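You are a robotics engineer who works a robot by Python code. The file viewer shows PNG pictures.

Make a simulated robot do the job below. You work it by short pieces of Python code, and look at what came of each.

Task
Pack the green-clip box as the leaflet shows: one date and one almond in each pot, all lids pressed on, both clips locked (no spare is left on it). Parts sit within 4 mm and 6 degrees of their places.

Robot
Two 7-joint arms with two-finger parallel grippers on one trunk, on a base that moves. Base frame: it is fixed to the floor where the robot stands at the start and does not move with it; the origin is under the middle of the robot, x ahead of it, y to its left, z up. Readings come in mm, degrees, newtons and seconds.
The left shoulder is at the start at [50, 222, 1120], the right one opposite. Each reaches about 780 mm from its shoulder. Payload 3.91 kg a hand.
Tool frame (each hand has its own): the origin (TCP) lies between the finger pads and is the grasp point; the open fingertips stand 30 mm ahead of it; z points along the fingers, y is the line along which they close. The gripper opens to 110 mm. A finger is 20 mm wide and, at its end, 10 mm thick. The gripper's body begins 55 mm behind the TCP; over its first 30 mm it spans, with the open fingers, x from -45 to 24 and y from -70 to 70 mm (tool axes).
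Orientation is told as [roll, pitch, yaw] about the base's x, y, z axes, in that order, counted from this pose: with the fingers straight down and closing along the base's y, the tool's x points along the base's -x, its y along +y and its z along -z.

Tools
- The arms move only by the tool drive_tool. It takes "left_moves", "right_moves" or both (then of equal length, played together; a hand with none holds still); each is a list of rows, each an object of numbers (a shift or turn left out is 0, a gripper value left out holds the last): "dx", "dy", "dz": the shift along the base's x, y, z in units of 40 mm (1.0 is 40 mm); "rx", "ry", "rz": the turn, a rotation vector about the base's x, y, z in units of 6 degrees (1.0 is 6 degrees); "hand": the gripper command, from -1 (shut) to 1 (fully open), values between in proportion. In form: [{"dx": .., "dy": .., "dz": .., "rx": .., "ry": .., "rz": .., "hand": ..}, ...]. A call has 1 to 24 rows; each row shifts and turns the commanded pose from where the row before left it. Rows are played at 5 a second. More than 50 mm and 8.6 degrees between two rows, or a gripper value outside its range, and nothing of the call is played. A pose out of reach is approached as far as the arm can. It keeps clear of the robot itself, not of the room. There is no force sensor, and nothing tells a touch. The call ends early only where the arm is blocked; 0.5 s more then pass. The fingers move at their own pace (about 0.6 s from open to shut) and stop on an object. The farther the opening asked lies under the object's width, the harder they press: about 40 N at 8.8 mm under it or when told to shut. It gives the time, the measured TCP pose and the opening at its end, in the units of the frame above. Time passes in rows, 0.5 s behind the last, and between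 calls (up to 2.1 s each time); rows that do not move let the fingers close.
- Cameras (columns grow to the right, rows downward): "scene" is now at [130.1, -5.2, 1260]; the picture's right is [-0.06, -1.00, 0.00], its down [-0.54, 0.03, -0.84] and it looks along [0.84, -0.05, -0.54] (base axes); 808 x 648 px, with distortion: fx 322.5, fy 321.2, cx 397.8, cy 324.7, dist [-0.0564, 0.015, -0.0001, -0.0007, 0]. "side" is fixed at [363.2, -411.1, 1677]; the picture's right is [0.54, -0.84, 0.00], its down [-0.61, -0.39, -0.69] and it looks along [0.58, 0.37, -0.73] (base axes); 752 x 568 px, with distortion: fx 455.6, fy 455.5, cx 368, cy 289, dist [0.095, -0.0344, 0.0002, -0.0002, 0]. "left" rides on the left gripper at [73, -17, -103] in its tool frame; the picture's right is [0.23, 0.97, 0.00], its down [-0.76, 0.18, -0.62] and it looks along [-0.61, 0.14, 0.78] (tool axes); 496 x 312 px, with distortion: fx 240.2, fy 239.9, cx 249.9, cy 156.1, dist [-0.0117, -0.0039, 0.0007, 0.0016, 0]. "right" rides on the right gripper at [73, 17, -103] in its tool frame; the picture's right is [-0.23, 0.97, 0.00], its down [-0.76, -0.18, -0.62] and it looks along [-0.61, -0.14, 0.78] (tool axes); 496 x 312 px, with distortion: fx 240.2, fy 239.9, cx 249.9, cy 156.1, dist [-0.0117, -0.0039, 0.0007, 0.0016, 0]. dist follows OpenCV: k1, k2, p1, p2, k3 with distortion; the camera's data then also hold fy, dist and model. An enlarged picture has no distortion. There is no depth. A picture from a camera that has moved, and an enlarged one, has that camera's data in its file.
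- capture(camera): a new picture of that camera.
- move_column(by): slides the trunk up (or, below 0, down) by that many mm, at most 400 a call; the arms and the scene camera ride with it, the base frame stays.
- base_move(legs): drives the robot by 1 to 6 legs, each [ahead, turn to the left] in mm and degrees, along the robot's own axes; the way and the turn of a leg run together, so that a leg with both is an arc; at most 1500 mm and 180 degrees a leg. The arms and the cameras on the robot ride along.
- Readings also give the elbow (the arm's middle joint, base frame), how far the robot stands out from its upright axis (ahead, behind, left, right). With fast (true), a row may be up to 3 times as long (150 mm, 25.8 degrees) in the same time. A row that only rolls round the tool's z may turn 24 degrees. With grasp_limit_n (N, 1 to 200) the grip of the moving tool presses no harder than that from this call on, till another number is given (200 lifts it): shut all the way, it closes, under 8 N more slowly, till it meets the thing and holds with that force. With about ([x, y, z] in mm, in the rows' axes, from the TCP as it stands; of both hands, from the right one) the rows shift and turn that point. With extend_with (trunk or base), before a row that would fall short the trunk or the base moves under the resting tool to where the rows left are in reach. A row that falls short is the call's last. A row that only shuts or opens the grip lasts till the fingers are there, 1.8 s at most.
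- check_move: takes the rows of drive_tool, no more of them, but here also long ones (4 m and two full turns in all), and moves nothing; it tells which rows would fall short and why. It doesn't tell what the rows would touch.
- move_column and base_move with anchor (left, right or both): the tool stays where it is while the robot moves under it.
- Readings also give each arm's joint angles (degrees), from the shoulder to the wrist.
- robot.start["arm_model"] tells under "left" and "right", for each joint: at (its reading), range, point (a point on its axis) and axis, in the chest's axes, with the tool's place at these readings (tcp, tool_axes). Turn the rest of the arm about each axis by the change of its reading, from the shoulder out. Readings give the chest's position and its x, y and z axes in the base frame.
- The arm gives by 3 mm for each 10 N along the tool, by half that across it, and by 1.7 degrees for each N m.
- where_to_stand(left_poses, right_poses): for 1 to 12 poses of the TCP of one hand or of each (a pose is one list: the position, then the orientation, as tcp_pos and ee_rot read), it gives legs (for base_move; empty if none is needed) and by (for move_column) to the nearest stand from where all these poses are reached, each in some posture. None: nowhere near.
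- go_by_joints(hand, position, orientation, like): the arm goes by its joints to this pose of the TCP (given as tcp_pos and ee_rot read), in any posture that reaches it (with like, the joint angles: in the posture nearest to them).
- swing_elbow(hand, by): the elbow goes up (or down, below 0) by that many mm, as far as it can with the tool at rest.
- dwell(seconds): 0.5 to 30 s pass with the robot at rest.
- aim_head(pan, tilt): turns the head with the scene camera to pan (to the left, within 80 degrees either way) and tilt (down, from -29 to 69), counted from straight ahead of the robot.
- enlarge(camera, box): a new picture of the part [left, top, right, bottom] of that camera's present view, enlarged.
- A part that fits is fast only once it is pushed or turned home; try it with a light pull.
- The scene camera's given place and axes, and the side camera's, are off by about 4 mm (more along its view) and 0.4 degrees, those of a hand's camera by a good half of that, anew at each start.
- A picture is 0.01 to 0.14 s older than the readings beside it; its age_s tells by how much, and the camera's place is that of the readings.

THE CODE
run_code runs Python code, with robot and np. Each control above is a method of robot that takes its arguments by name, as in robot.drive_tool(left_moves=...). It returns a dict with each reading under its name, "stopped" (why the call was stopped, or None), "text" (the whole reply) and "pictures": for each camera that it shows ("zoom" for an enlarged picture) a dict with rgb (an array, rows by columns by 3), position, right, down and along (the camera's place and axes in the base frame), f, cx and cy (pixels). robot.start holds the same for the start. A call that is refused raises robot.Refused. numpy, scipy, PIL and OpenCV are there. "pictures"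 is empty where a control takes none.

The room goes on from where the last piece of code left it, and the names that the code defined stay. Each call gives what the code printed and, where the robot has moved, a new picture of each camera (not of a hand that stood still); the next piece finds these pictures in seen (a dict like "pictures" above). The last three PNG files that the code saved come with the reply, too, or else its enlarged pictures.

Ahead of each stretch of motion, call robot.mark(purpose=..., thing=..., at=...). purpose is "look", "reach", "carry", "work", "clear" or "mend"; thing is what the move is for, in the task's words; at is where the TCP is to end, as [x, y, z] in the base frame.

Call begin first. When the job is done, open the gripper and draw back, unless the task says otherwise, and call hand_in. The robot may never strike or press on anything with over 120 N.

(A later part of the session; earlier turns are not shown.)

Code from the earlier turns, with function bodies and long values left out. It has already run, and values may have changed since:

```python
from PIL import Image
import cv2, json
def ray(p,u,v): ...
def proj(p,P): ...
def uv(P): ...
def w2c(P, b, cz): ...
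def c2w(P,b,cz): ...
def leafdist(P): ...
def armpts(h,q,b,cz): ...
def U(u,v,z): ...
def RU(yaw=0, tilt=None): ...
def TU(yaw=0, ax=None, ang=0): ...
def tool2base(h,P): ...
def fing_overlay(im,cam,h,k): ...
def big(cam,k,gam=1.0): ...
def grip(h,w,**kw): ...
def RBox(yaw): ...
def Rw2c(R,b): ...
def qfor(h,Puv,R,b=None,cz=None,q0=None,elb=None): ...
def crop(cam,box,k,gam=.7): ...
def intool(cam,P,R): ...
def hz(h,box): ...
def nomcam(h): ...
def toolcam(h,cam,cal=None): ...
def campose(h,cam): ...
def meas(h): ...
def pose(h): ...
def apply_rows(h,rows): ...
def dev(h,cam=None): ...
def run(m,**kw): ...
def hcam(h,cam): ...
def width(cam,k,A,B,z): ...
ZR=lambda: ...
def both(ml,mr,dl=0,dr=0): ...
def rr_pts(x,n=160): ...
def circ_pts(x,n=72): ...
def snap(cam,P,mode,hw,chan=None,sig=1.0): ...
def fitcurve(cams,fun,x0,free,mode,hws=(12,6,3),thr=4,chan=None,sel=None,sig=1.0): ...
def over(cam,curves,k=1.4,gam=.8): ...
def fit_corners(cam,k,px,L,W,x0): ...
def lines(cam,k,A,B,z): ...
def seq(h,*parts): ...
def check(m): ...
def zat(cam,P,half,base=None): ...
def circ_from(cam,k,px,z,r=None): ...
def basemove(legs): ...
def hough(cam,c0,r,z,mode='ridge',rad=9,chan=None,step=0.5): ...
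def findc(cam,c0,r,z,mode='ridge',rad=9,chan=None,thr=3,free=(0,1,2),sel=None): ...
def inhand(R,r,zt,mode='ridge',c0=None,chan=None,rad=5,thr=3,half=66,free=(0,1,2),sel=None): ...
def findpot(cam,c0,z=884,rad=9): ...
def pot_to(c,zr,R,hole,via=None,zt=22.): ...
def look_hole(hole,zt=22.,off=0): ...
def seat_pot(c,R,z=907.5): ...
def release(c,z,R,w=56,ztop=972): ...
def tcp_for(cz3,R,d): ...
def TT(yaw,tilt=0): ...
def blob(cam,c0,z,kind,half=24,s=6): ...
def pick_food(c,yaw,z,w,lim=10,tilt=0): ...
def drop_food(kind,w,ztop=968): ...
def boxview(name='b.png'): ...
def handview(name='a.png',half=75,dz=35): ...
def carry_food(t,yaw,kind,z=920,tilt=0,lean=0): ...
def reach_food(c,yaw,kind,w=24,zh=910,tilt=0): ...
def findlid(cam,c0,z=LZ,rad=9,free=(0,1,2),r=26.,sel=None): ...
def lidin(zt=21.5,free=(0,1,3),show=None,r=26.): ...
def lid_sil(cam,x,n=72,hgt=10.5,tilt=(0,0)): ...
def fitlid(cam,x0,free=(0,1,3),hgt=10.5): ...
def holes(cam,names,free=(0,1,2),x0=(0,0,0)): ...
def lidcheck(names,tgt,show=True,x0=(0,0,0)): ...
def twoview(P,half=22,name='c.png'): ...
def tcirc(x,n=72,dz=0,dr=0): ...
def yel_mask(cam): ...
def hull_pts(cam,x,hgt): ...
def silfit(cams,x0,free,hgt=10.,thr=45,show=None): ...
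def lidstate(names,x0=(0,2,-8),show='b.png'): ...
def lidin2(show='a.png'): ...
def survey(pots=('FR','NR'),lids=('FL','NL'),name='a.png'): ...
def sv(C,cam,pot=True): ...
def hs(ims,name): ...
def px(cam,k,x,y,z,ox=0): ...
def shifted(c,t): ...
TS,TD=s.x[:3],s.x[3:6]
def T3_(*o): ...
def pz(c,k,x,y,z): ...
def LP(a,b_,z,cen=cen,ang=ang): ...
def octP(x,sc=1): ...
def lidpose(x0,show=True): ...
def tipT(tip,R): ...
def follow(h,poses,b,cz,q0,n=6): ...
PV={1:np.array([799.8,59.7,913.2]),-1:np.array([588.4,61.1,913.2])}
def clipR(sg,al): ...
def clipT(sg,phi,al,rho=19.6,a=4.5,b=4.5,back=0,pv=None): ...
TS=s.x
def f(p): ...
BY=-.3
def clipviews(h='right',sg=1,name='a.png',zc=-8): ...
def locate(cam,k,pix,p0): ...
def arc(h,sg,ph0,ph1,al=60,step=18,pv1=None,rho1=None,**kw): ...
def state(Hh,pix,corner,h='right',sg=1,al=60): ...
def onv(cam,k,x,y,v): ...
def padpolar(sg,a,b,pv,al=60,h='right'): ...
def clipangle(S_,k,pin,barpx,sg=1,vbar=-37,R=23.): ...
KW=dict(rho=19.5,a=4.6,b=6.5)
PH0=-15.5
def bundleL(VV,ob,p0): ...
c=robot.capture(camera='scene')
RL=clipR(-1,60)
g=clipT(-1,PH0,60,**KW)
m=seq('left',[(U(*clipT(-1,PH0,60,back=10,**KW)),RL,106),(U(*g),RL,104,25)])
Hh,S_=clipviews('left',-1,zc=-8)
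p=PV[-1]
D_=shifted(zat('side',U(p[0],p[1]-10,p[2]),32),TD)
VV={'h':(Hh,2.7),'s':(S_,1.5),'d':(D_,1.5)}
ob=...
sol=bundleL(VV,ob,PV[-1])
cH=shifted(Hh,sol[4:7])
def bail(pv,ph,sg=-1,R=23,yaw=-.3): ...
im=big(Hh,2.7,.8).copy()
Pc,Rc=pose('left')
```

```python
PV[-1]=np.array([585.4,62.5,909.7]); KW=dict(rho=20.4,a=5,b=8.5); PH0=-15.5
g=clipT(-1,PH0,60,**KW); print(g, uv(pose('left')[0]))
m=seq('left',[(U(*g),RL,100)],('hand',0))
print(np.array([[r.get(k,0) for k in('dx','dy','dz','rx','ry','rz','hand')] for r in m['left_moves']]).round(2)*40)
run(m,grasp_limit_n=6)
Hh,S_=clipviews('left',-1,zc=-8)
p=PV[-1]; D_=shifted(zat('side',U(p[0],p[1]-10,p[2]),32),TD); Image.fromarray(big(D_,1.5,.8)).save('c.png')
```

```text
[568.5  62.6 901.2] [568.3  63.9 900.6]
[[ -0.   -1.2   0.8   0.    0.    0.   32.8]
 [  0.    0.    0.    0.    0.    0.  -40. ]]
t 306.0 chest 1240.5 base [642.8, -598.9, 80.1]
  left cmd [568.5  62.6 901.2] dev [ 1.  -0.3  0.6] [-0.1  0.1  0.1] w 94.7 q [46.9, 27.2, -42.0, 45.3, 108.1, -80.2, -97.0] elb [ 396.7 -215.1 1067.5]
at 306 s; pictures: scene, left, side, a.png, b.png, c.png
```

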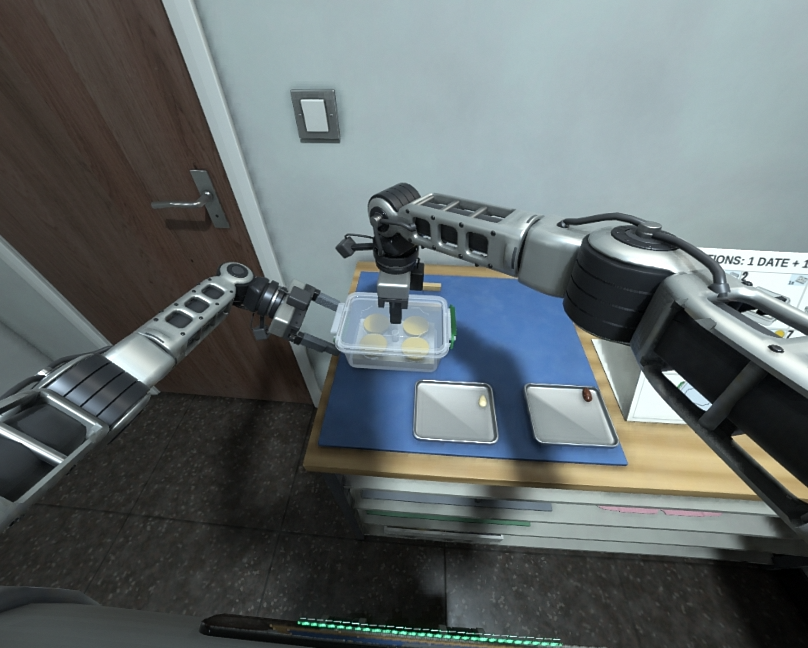

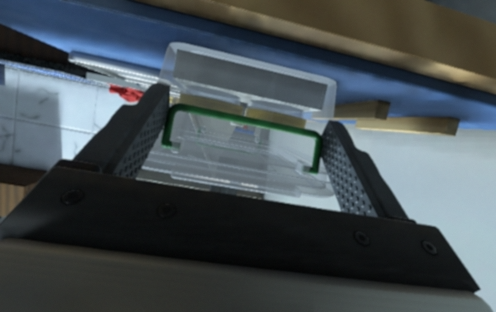

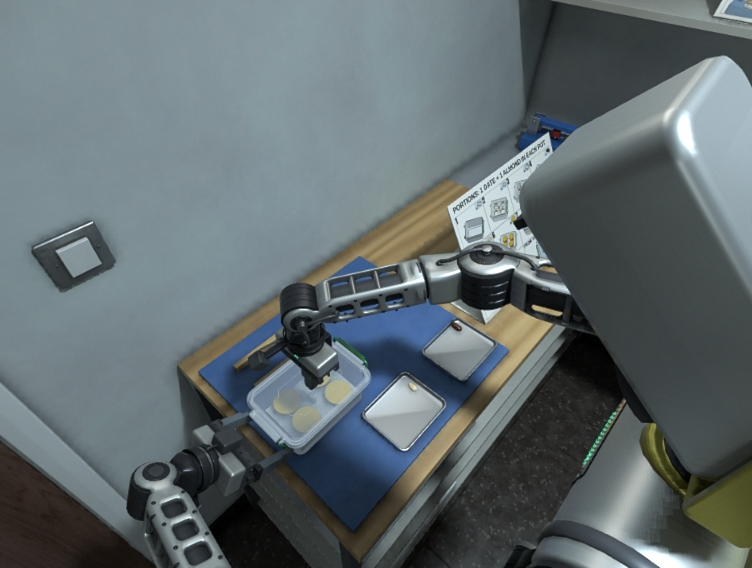

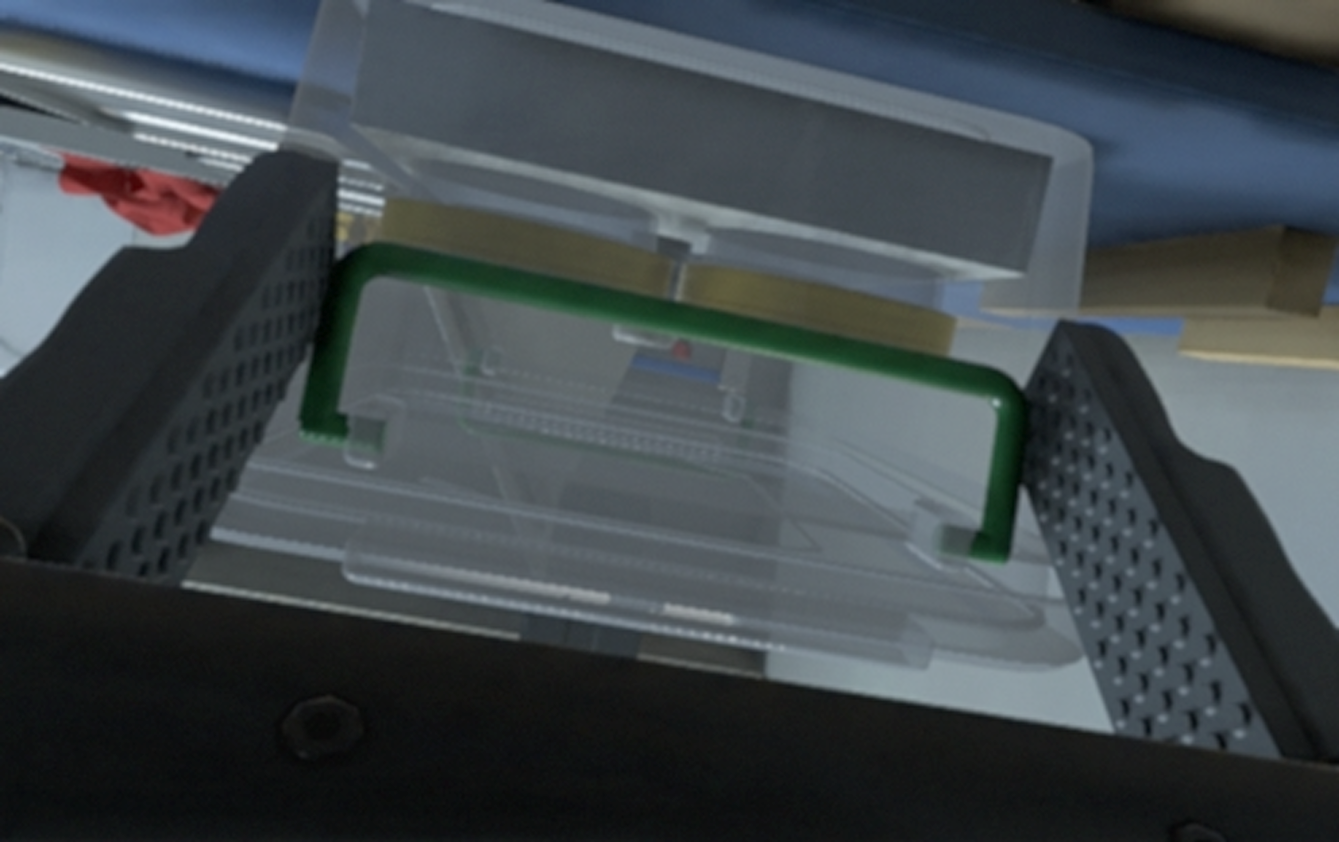

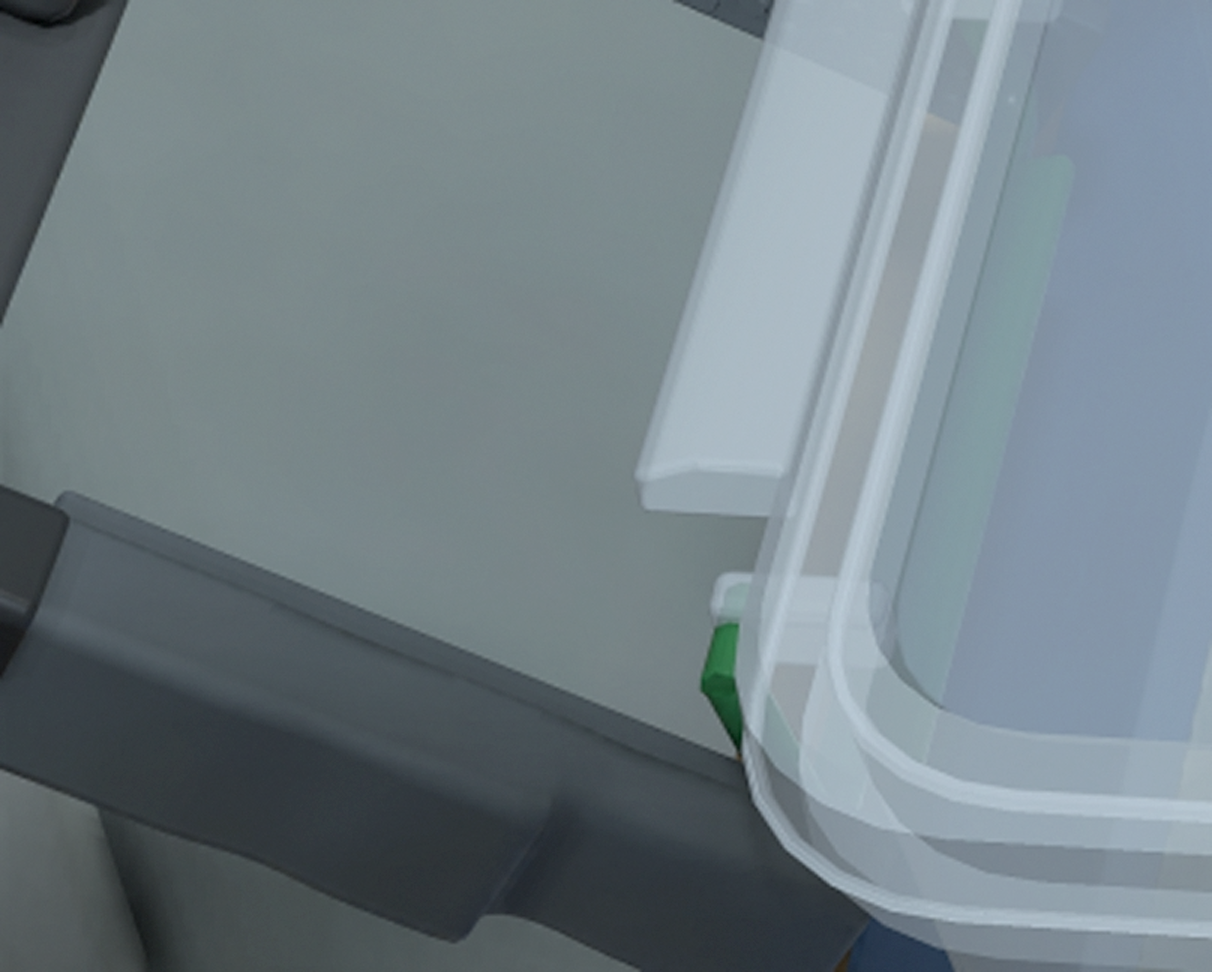

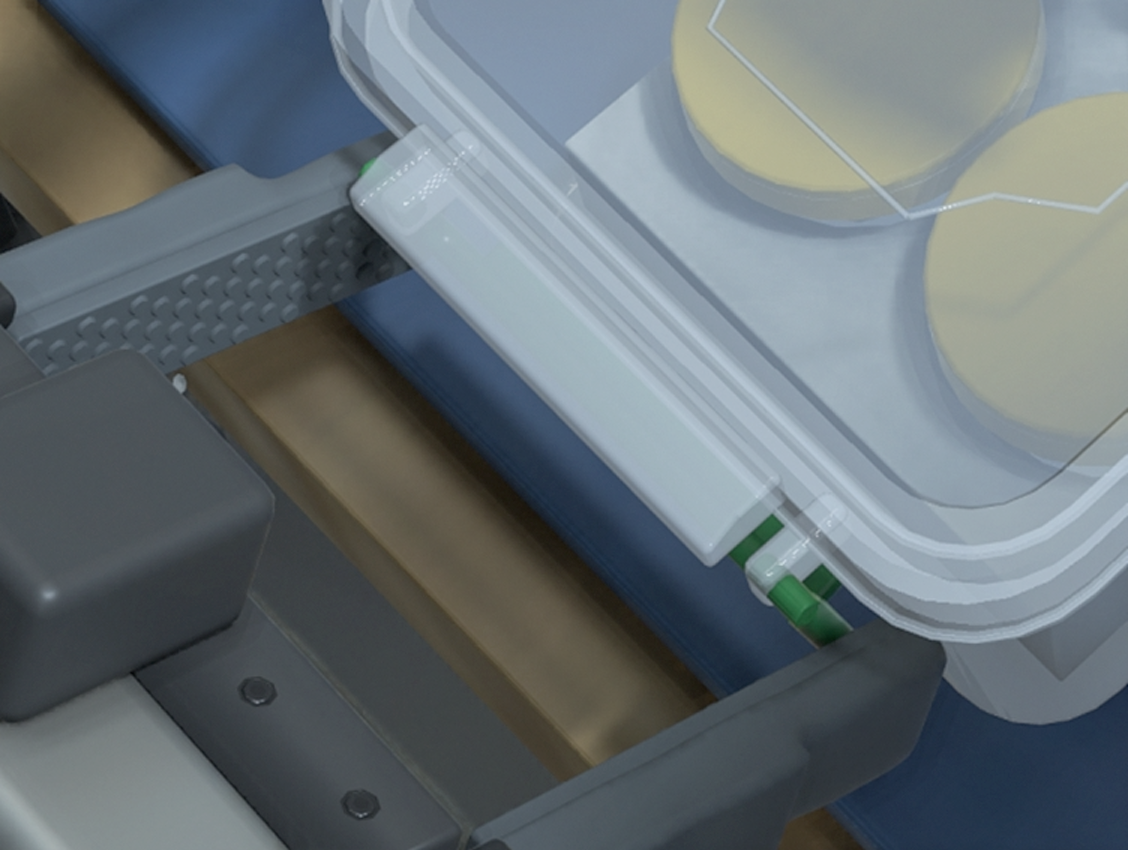

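```python
m=arc('left',-1,PH0,140,step=14,rho1=20.3)
print(len(m['left_moves'])); print(robot.check_move(**m)['text'][:400])
robot.mark(purpose='work',thing='left clip',at=[float(x) for x in U(*clipT(-1,186,60,**dict(KW,rho=20.3)))])
run(m)
KW['rho']=20.3
Hh,S_=clipviews('left',-1,zc=8)
p=PV[-1]; D_=shifted(zat('side',U(p[0],p[1]-10,p[2]+8),32),TD); Image.fromarray(big(D_,1.5,.8)).save('c.png')
```

```text
12
every row is in reach
t 309.0 chest 1240.9 base [642.8, -598.9, 80.1]
  left cmd [550.   62.7 936.5] dev [ 1.5 -1.2  0. ] [-0.1  0.3 -0.1] w 94.9 q [48.6, 31.5, -42.8, 50.0, 110.5, -82.2, -93.3] elb [ 375.2 -219.4 1079.3]
at 309 s; pictures: scene, left, side, a.png, b.png, c.png
```

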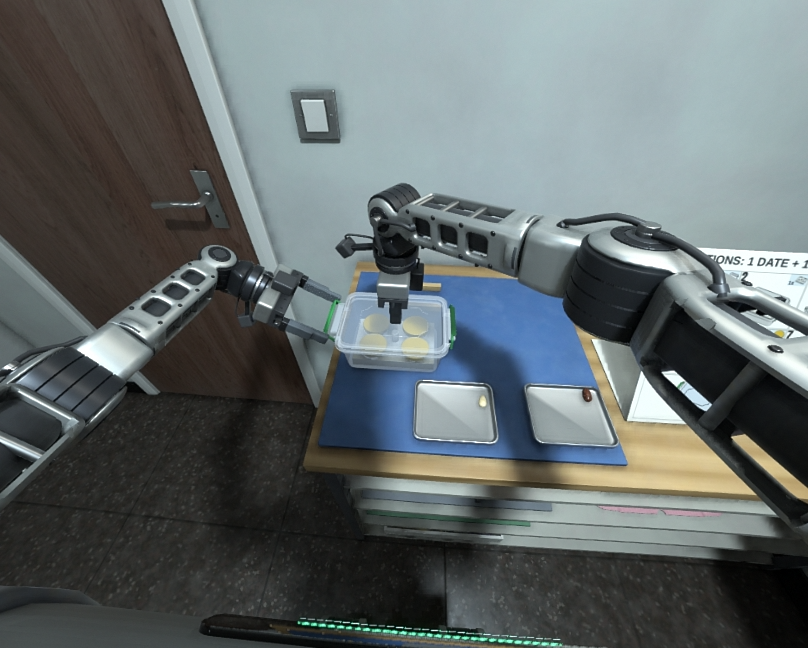

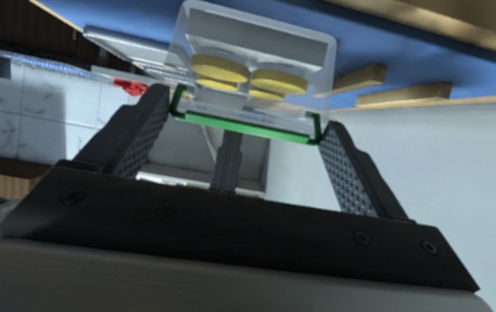

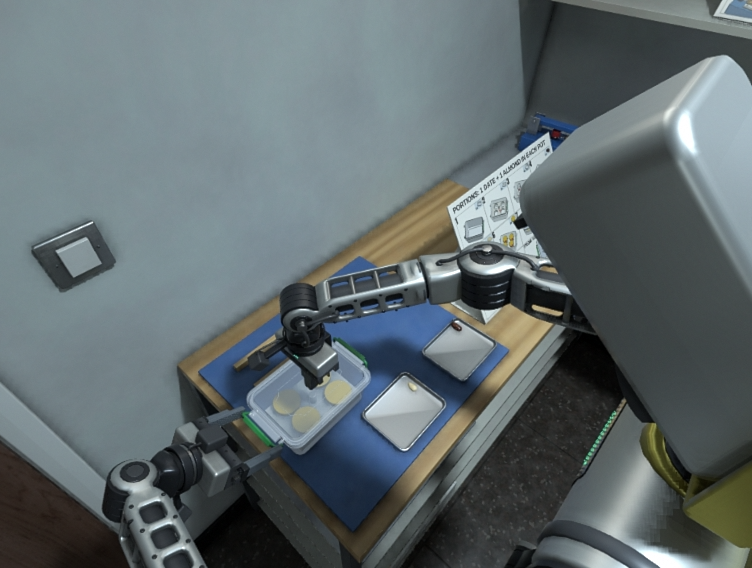

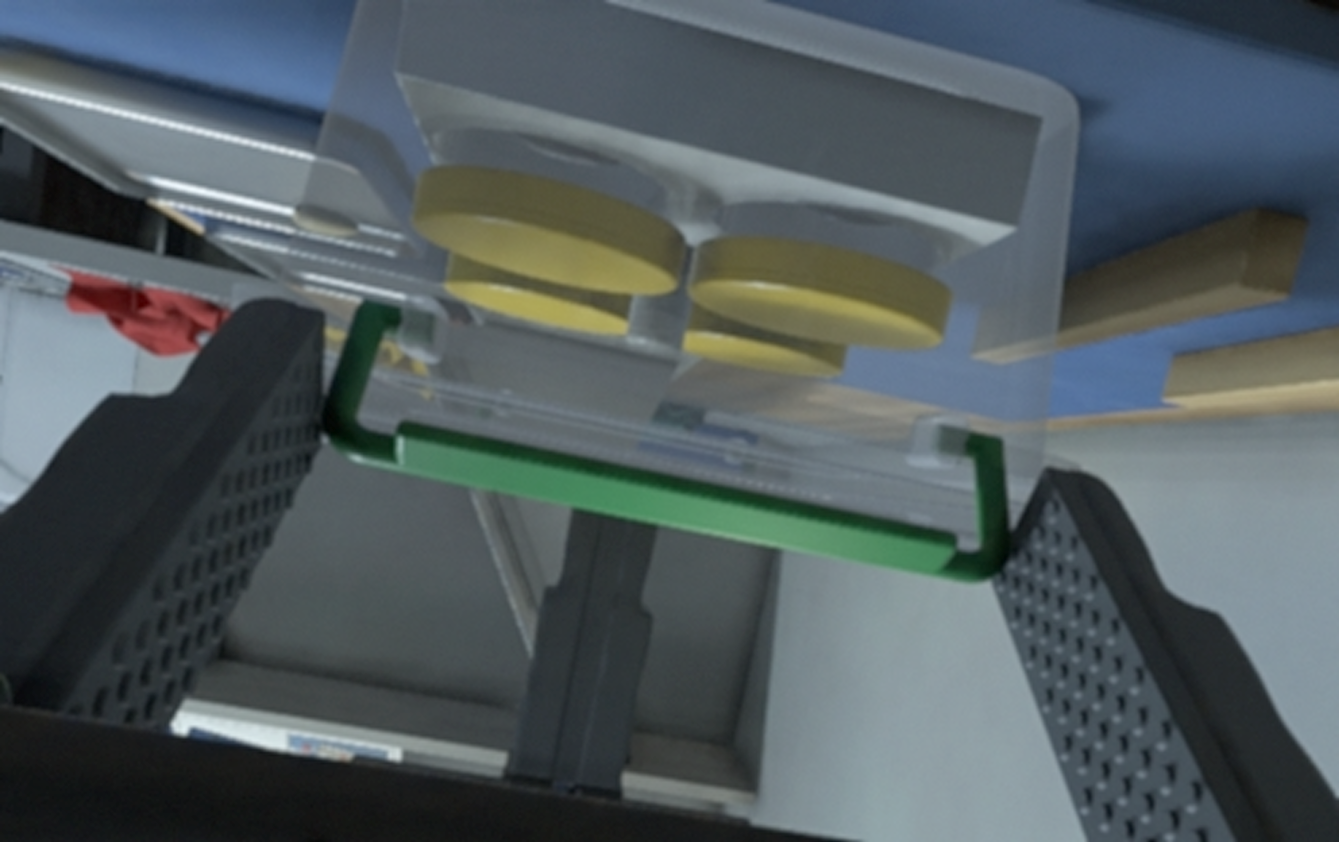

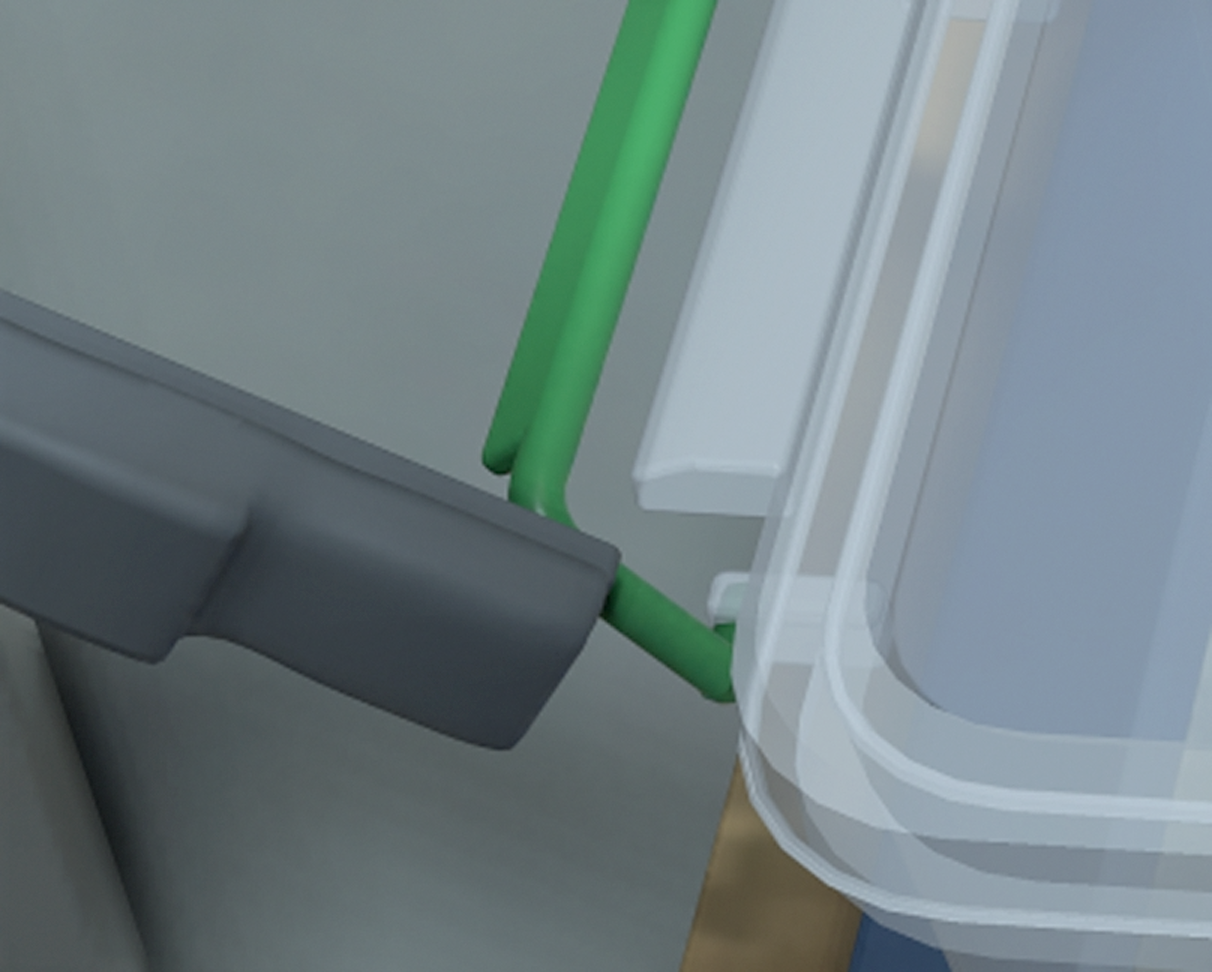

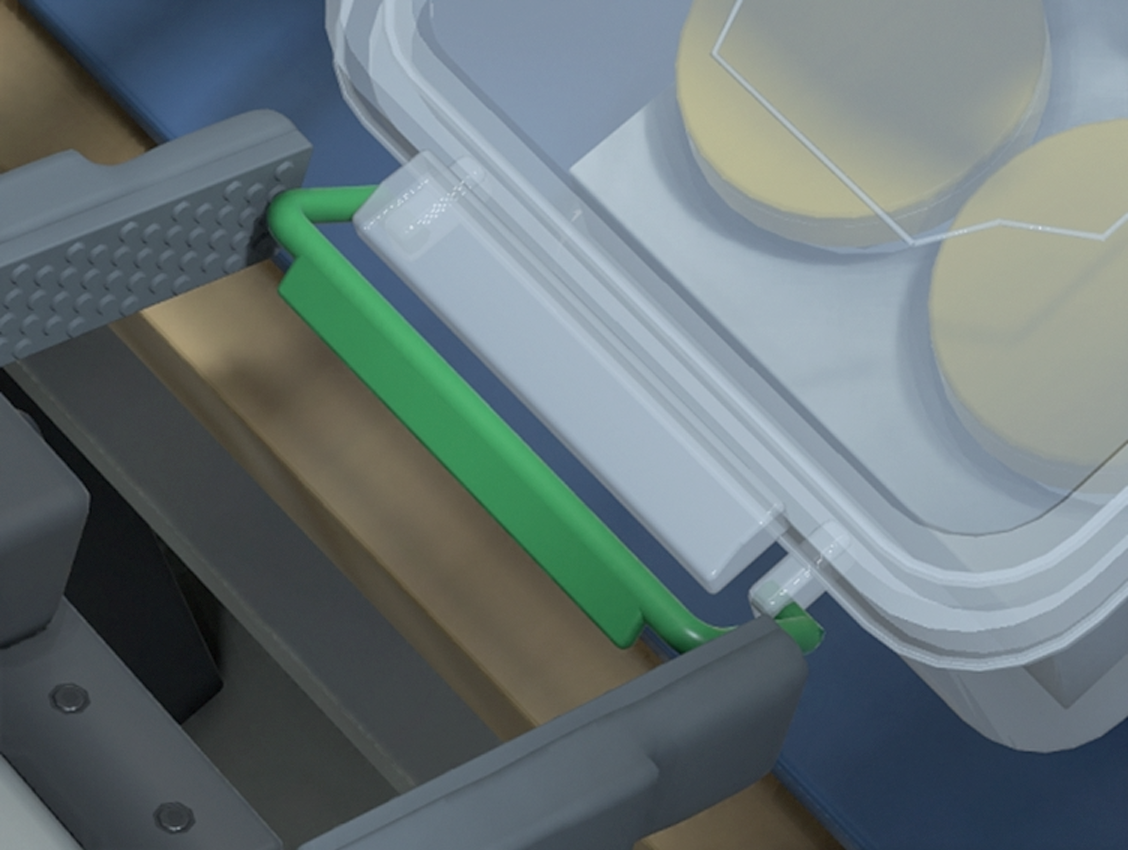

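```python
print(clipangle(S_,1.5,(720,686),(548,462),sg=-1), clipangle(S_,1.5,(720,686),(690,0),sg=-1))
VV={'h':(Hh,2.7),'s':(S_,1.5),'d':(D_,1.5)}
ob={'fNlo':[('h',322,312),('s',512,748)],'fNup':[('s',620,552)],'fFlo':[('h',1050,469)],'fFup':[('d',312,148)],
    'pinN':[('h',360,312),('s',720,688),('d',810,638)],'pinF':[('h',1002,446)]}
ob['fNlo']=[('h',322,312)]
sol=bundleL(VV,ob,PV[-1])
Pc,Rc=pose('left')
for ph in (130,135,140): print(ph,np.array([Rc.T@(U(*x)-Pc) for x in bail(sol[:3],ph,yaw=sol[3],R=20.3)]).round(1)[1])
for ph in (180,186): print(ph,clipT(-1,ph,60,**KW))
```

```text
[(np.float64(2.1217082579144986e-05), np.float64(145.5))] [(np.float64(1.0238610607324883e-05), np.float64(78.5))]
pivot [586.4  63.1 910.9  -1. ] shifts {'h': [5.2, -0.8, 0.0], 's': [-1.9, -1.5, 0.1], 'd': [-3.4, -3.4, 3.7]} rms 0.22
130 [  0.7 -44.2  23.8]
135 [ -1.1 -44.2  24.2]
140 [ -2.8 -44.2  24.7]
180 [563.   62.6 941.2]
186 [565.1  62.6 941.1]
at 309 s; pictures: none, as the robot has not moved
```

```python
m=arc('left',-1,140,186,step=8,pv1=np.array([585.9,62.8,910.1]),rho1=20.3)
run(m,grasp_limit_n=15)
PV[-1]=np.array([585.9,62.8,910.1])
Hh,S_=clipviews('left',-1,zc=8)
p=PV[-1]; D_=shifted(zat('side',U(p[0],p[1]-10,p[2]+8),32),TD); Image.fromarray(big(D_,1.5,.8)).save('c.png')
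```

```text
t 310.7 chest 1239.5 base [642.8, -598.9, 80.1]
  left cmd [565.6  62.9 941.5] dev [-2.9 -0.2  0.1] [-0.   0.8 -0.1] w 94.8 q [48.2, 31.5, -42.9, 53.3, 109.6, -80.6, -90.4] elb [ 375.3 -224.6 1076. ]
at 311 s; pictures: scene, left, side, a.png, b.png, c.png
```

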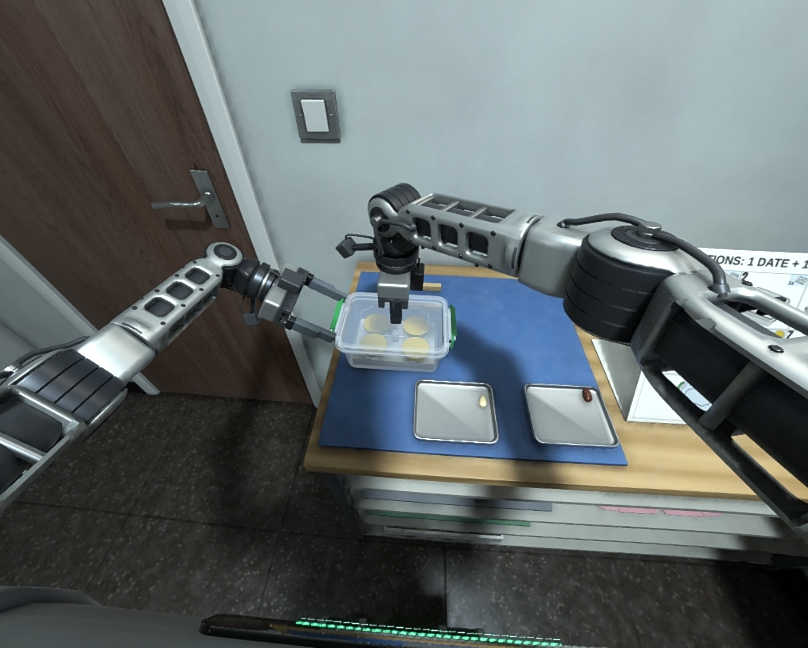

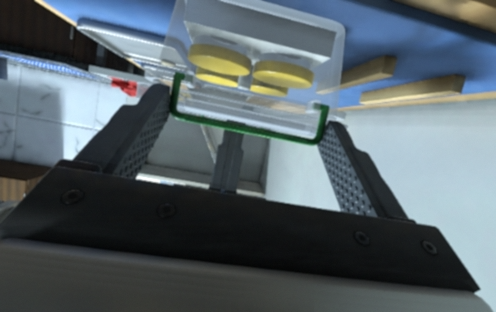

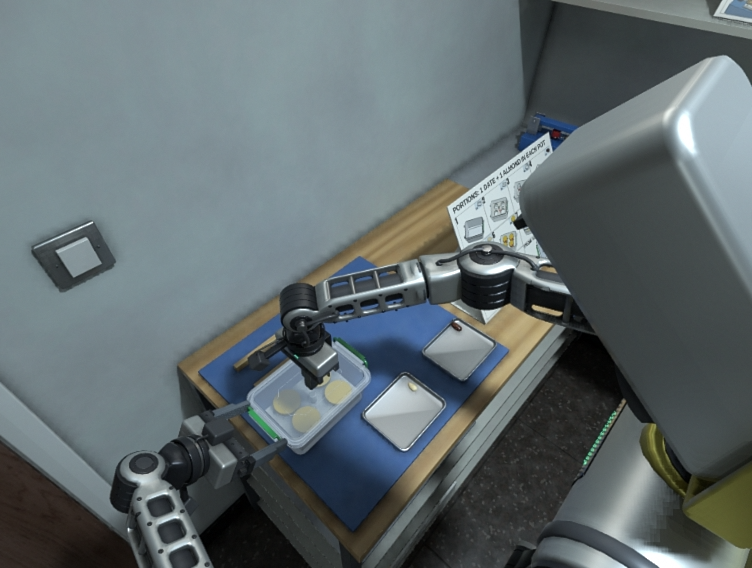

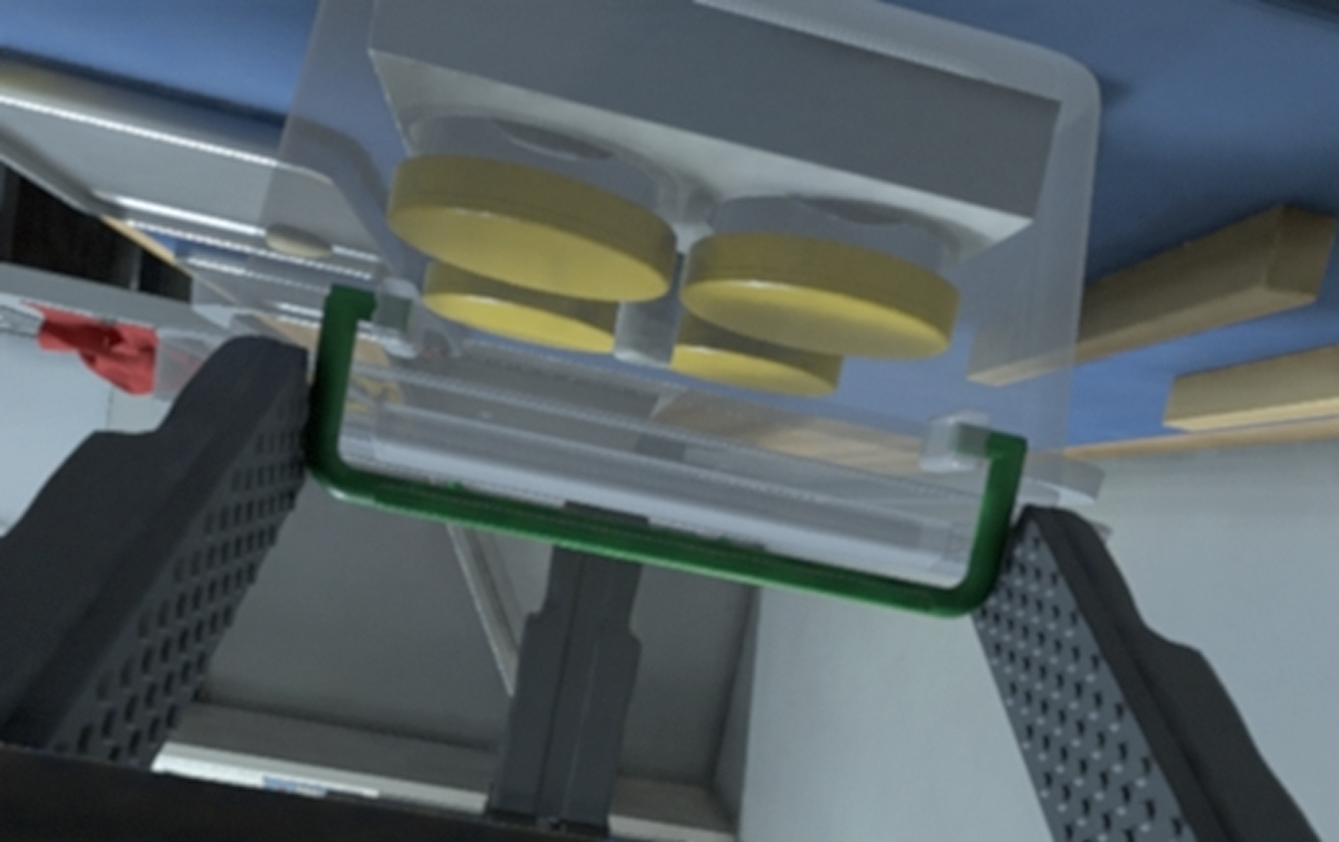

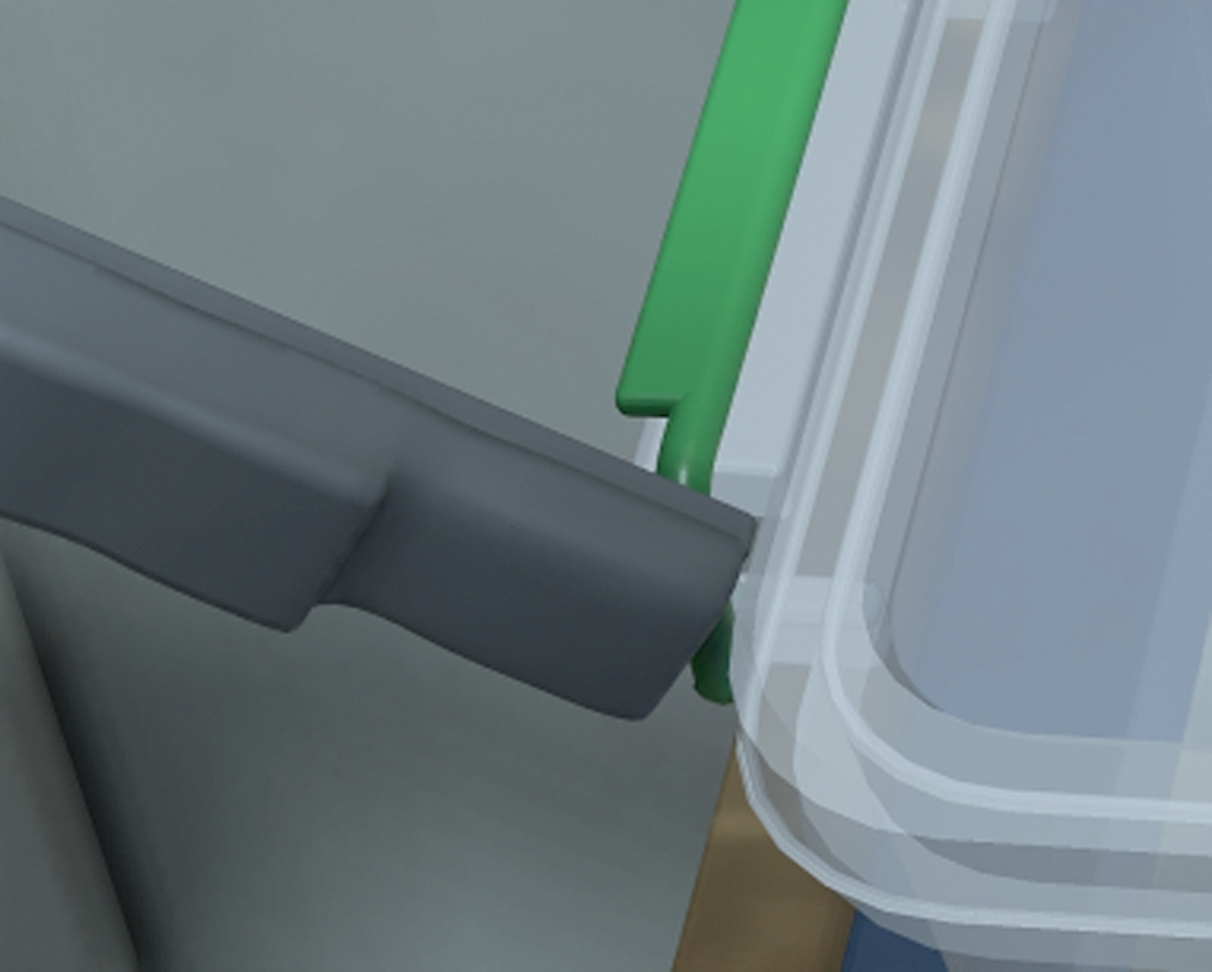

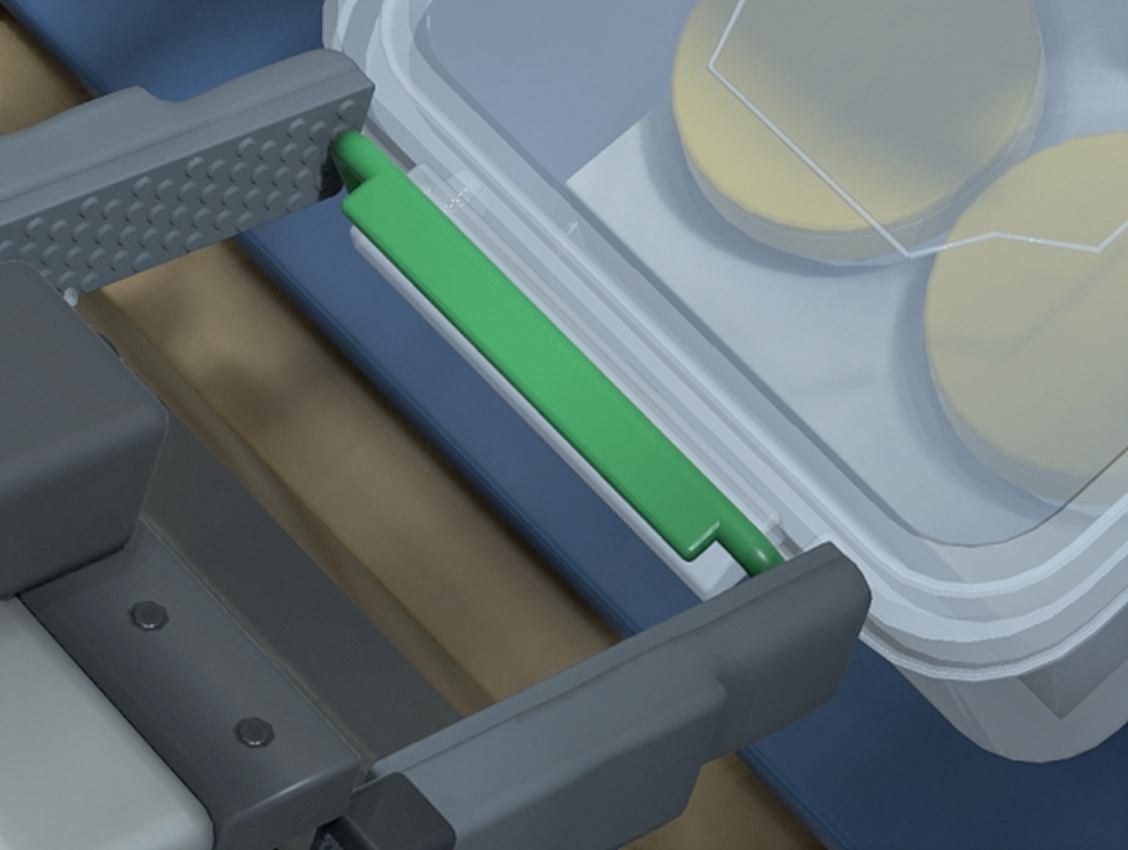

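```python
def clipfit(c,k,pin,edge_pts,sg,R=22.,rw=2.,side=+1):
    """angle from the inner silhouette edge of the bar; pin = px of the near pin's end"""
    a=onv(c,k,*pin,PV[sg][1]-47); e=np.array([-np.sin(np.radians(BY)),np.cos(np.radians(BY)),0]); out=[]
    for px in edge_pts:
        o,d=ray(c,(px[0]+.5)/k-.5,(px[1]+.5)/k-.5); o=uv(o); d=uv(d); n=np.cross(d,e); n/=np.linalg.norm(n)
        if n[0]*(-sg)<0: n=-n   # n points inward
        phs=np.arange(150,200,.1); B=a+np.c_[sg*R*np.sin(np.radians(phs)),0*phs,-R*np.cos(np.radians(phs))]
        f=(B-o)@n+side*rw; out.append(phs[np.argmin(abs(f))].round(1))
    return a.round(1),out
print(clipangle(S_,1.5,(716,686),(697,420),sg=-1))
print(clipfit(S_,1.5,(716,686),[(727,415),(785,210),(846,2)],-1))
print(clipfit(D_,1.5,(0,0),[],-1)[0])
# the right clip for comparison, same way
pr=PV[1]; SR=shifted(zat('scene',U(pr[0]+8,pr[1]-25,pr[2]),22),TS); Image.fromarray(big(SR,1.5,.8)).save('a.png')
Hz=zat('left',U(PV[-1][0],PV[-1][1]-38,PV[-1][2]+14),42); Image.fromarray(big(Hz,2.6,.8)).save('b.png')
Hz2=zat('left',U(PV[-1][0],PV[-1][1]+38,PV[-1][2]+14),42); Image.fromarray(big(Hz2,2.6,.8)).save('c.png')
```

```text
[(np.float64(6.156769137491323e-05), np.float64(179.5))]
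(array([588.2,  15.8, 913.2]), [np.float64(179.0), np.float64(178.2), np.float64(177.9)])
[ 528.2   15.8 1152.3]
at 311 s; pictures: a.png, b.png, c.png
```

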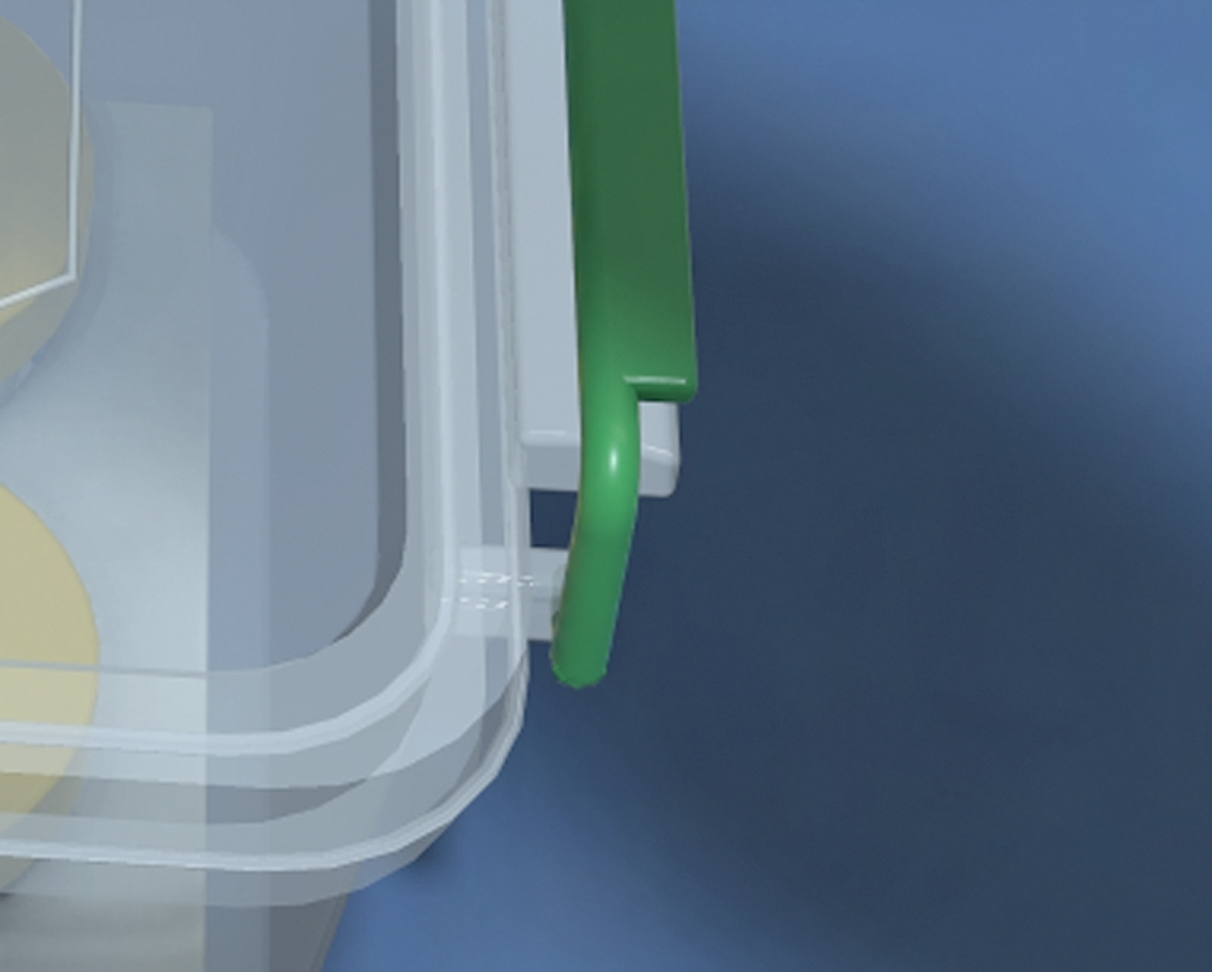

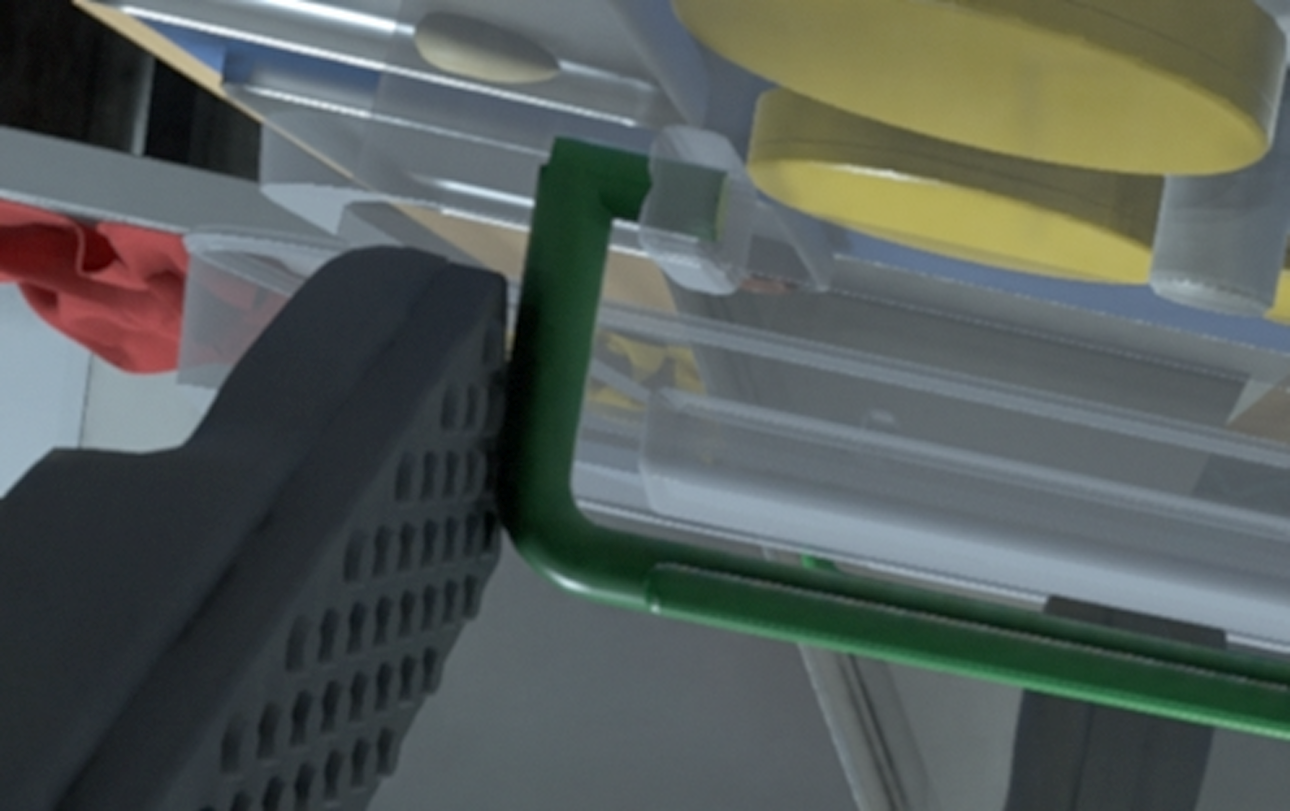

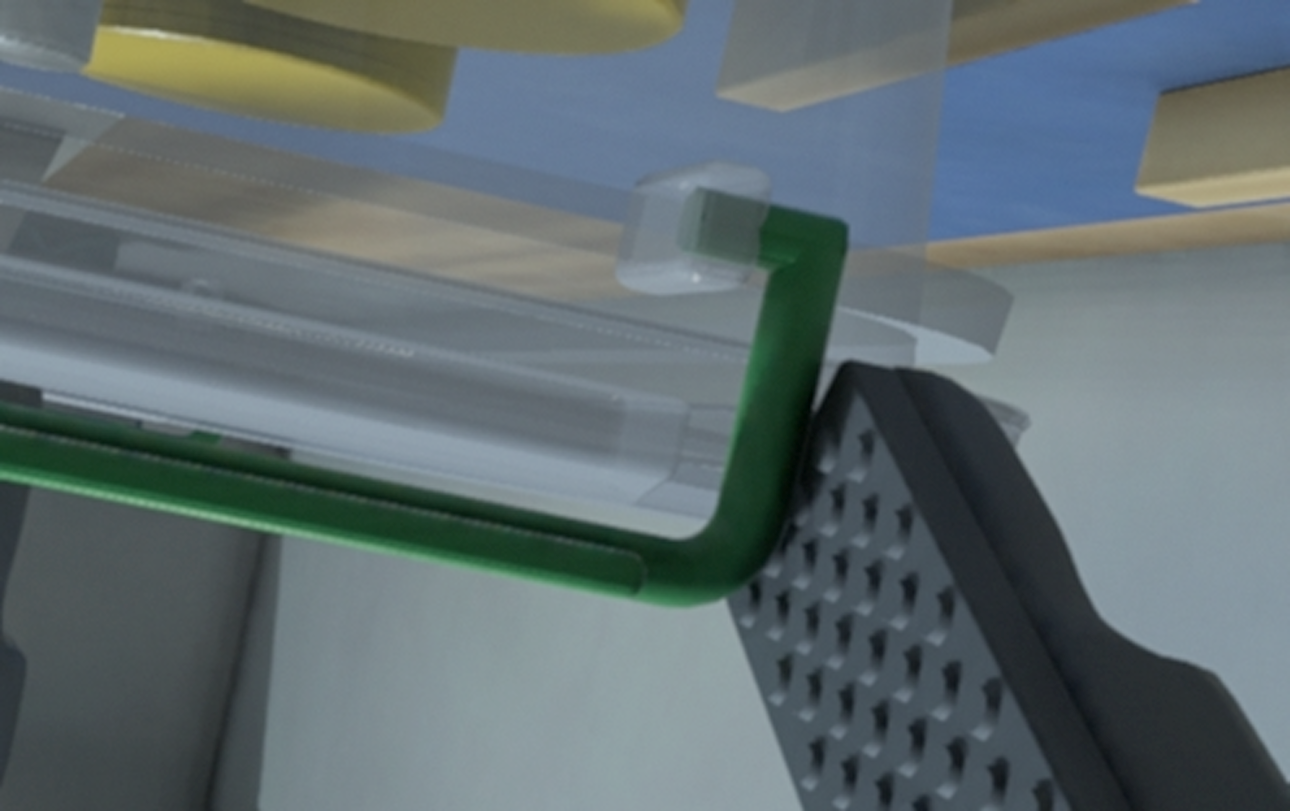

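```python
print(clipfit(SR,1.5,(580,671),[(580,390),(573,200),(565,2)],1))
p=PV[-1]
Z=shifted(zat('scene',U(p[0]+1,p[1]-44,p[2]+10),12),TS); Image.fromarray(big(Z,1.5,.8)).save('a.png')
Z2=shifted(zat('side',U(p[0]+1,p[1]-40,p[2]+12),12),TD); Image.fromarray(big(Z2,1.5,.8)).save('b.png')
Z3=shifted(zat('side',U(pr[0],pr[1],pr[2]+12),32),TD); Image.fromarray(big(Z3,1.5,.8)).save('c.png')
```

```text
(array([799.5,  14. , 915.8]), [np.float64(181.0), np.float64(181.1), np.float64(181.3)])
at 311 s; pictures: a.png, b.png, c.png
```

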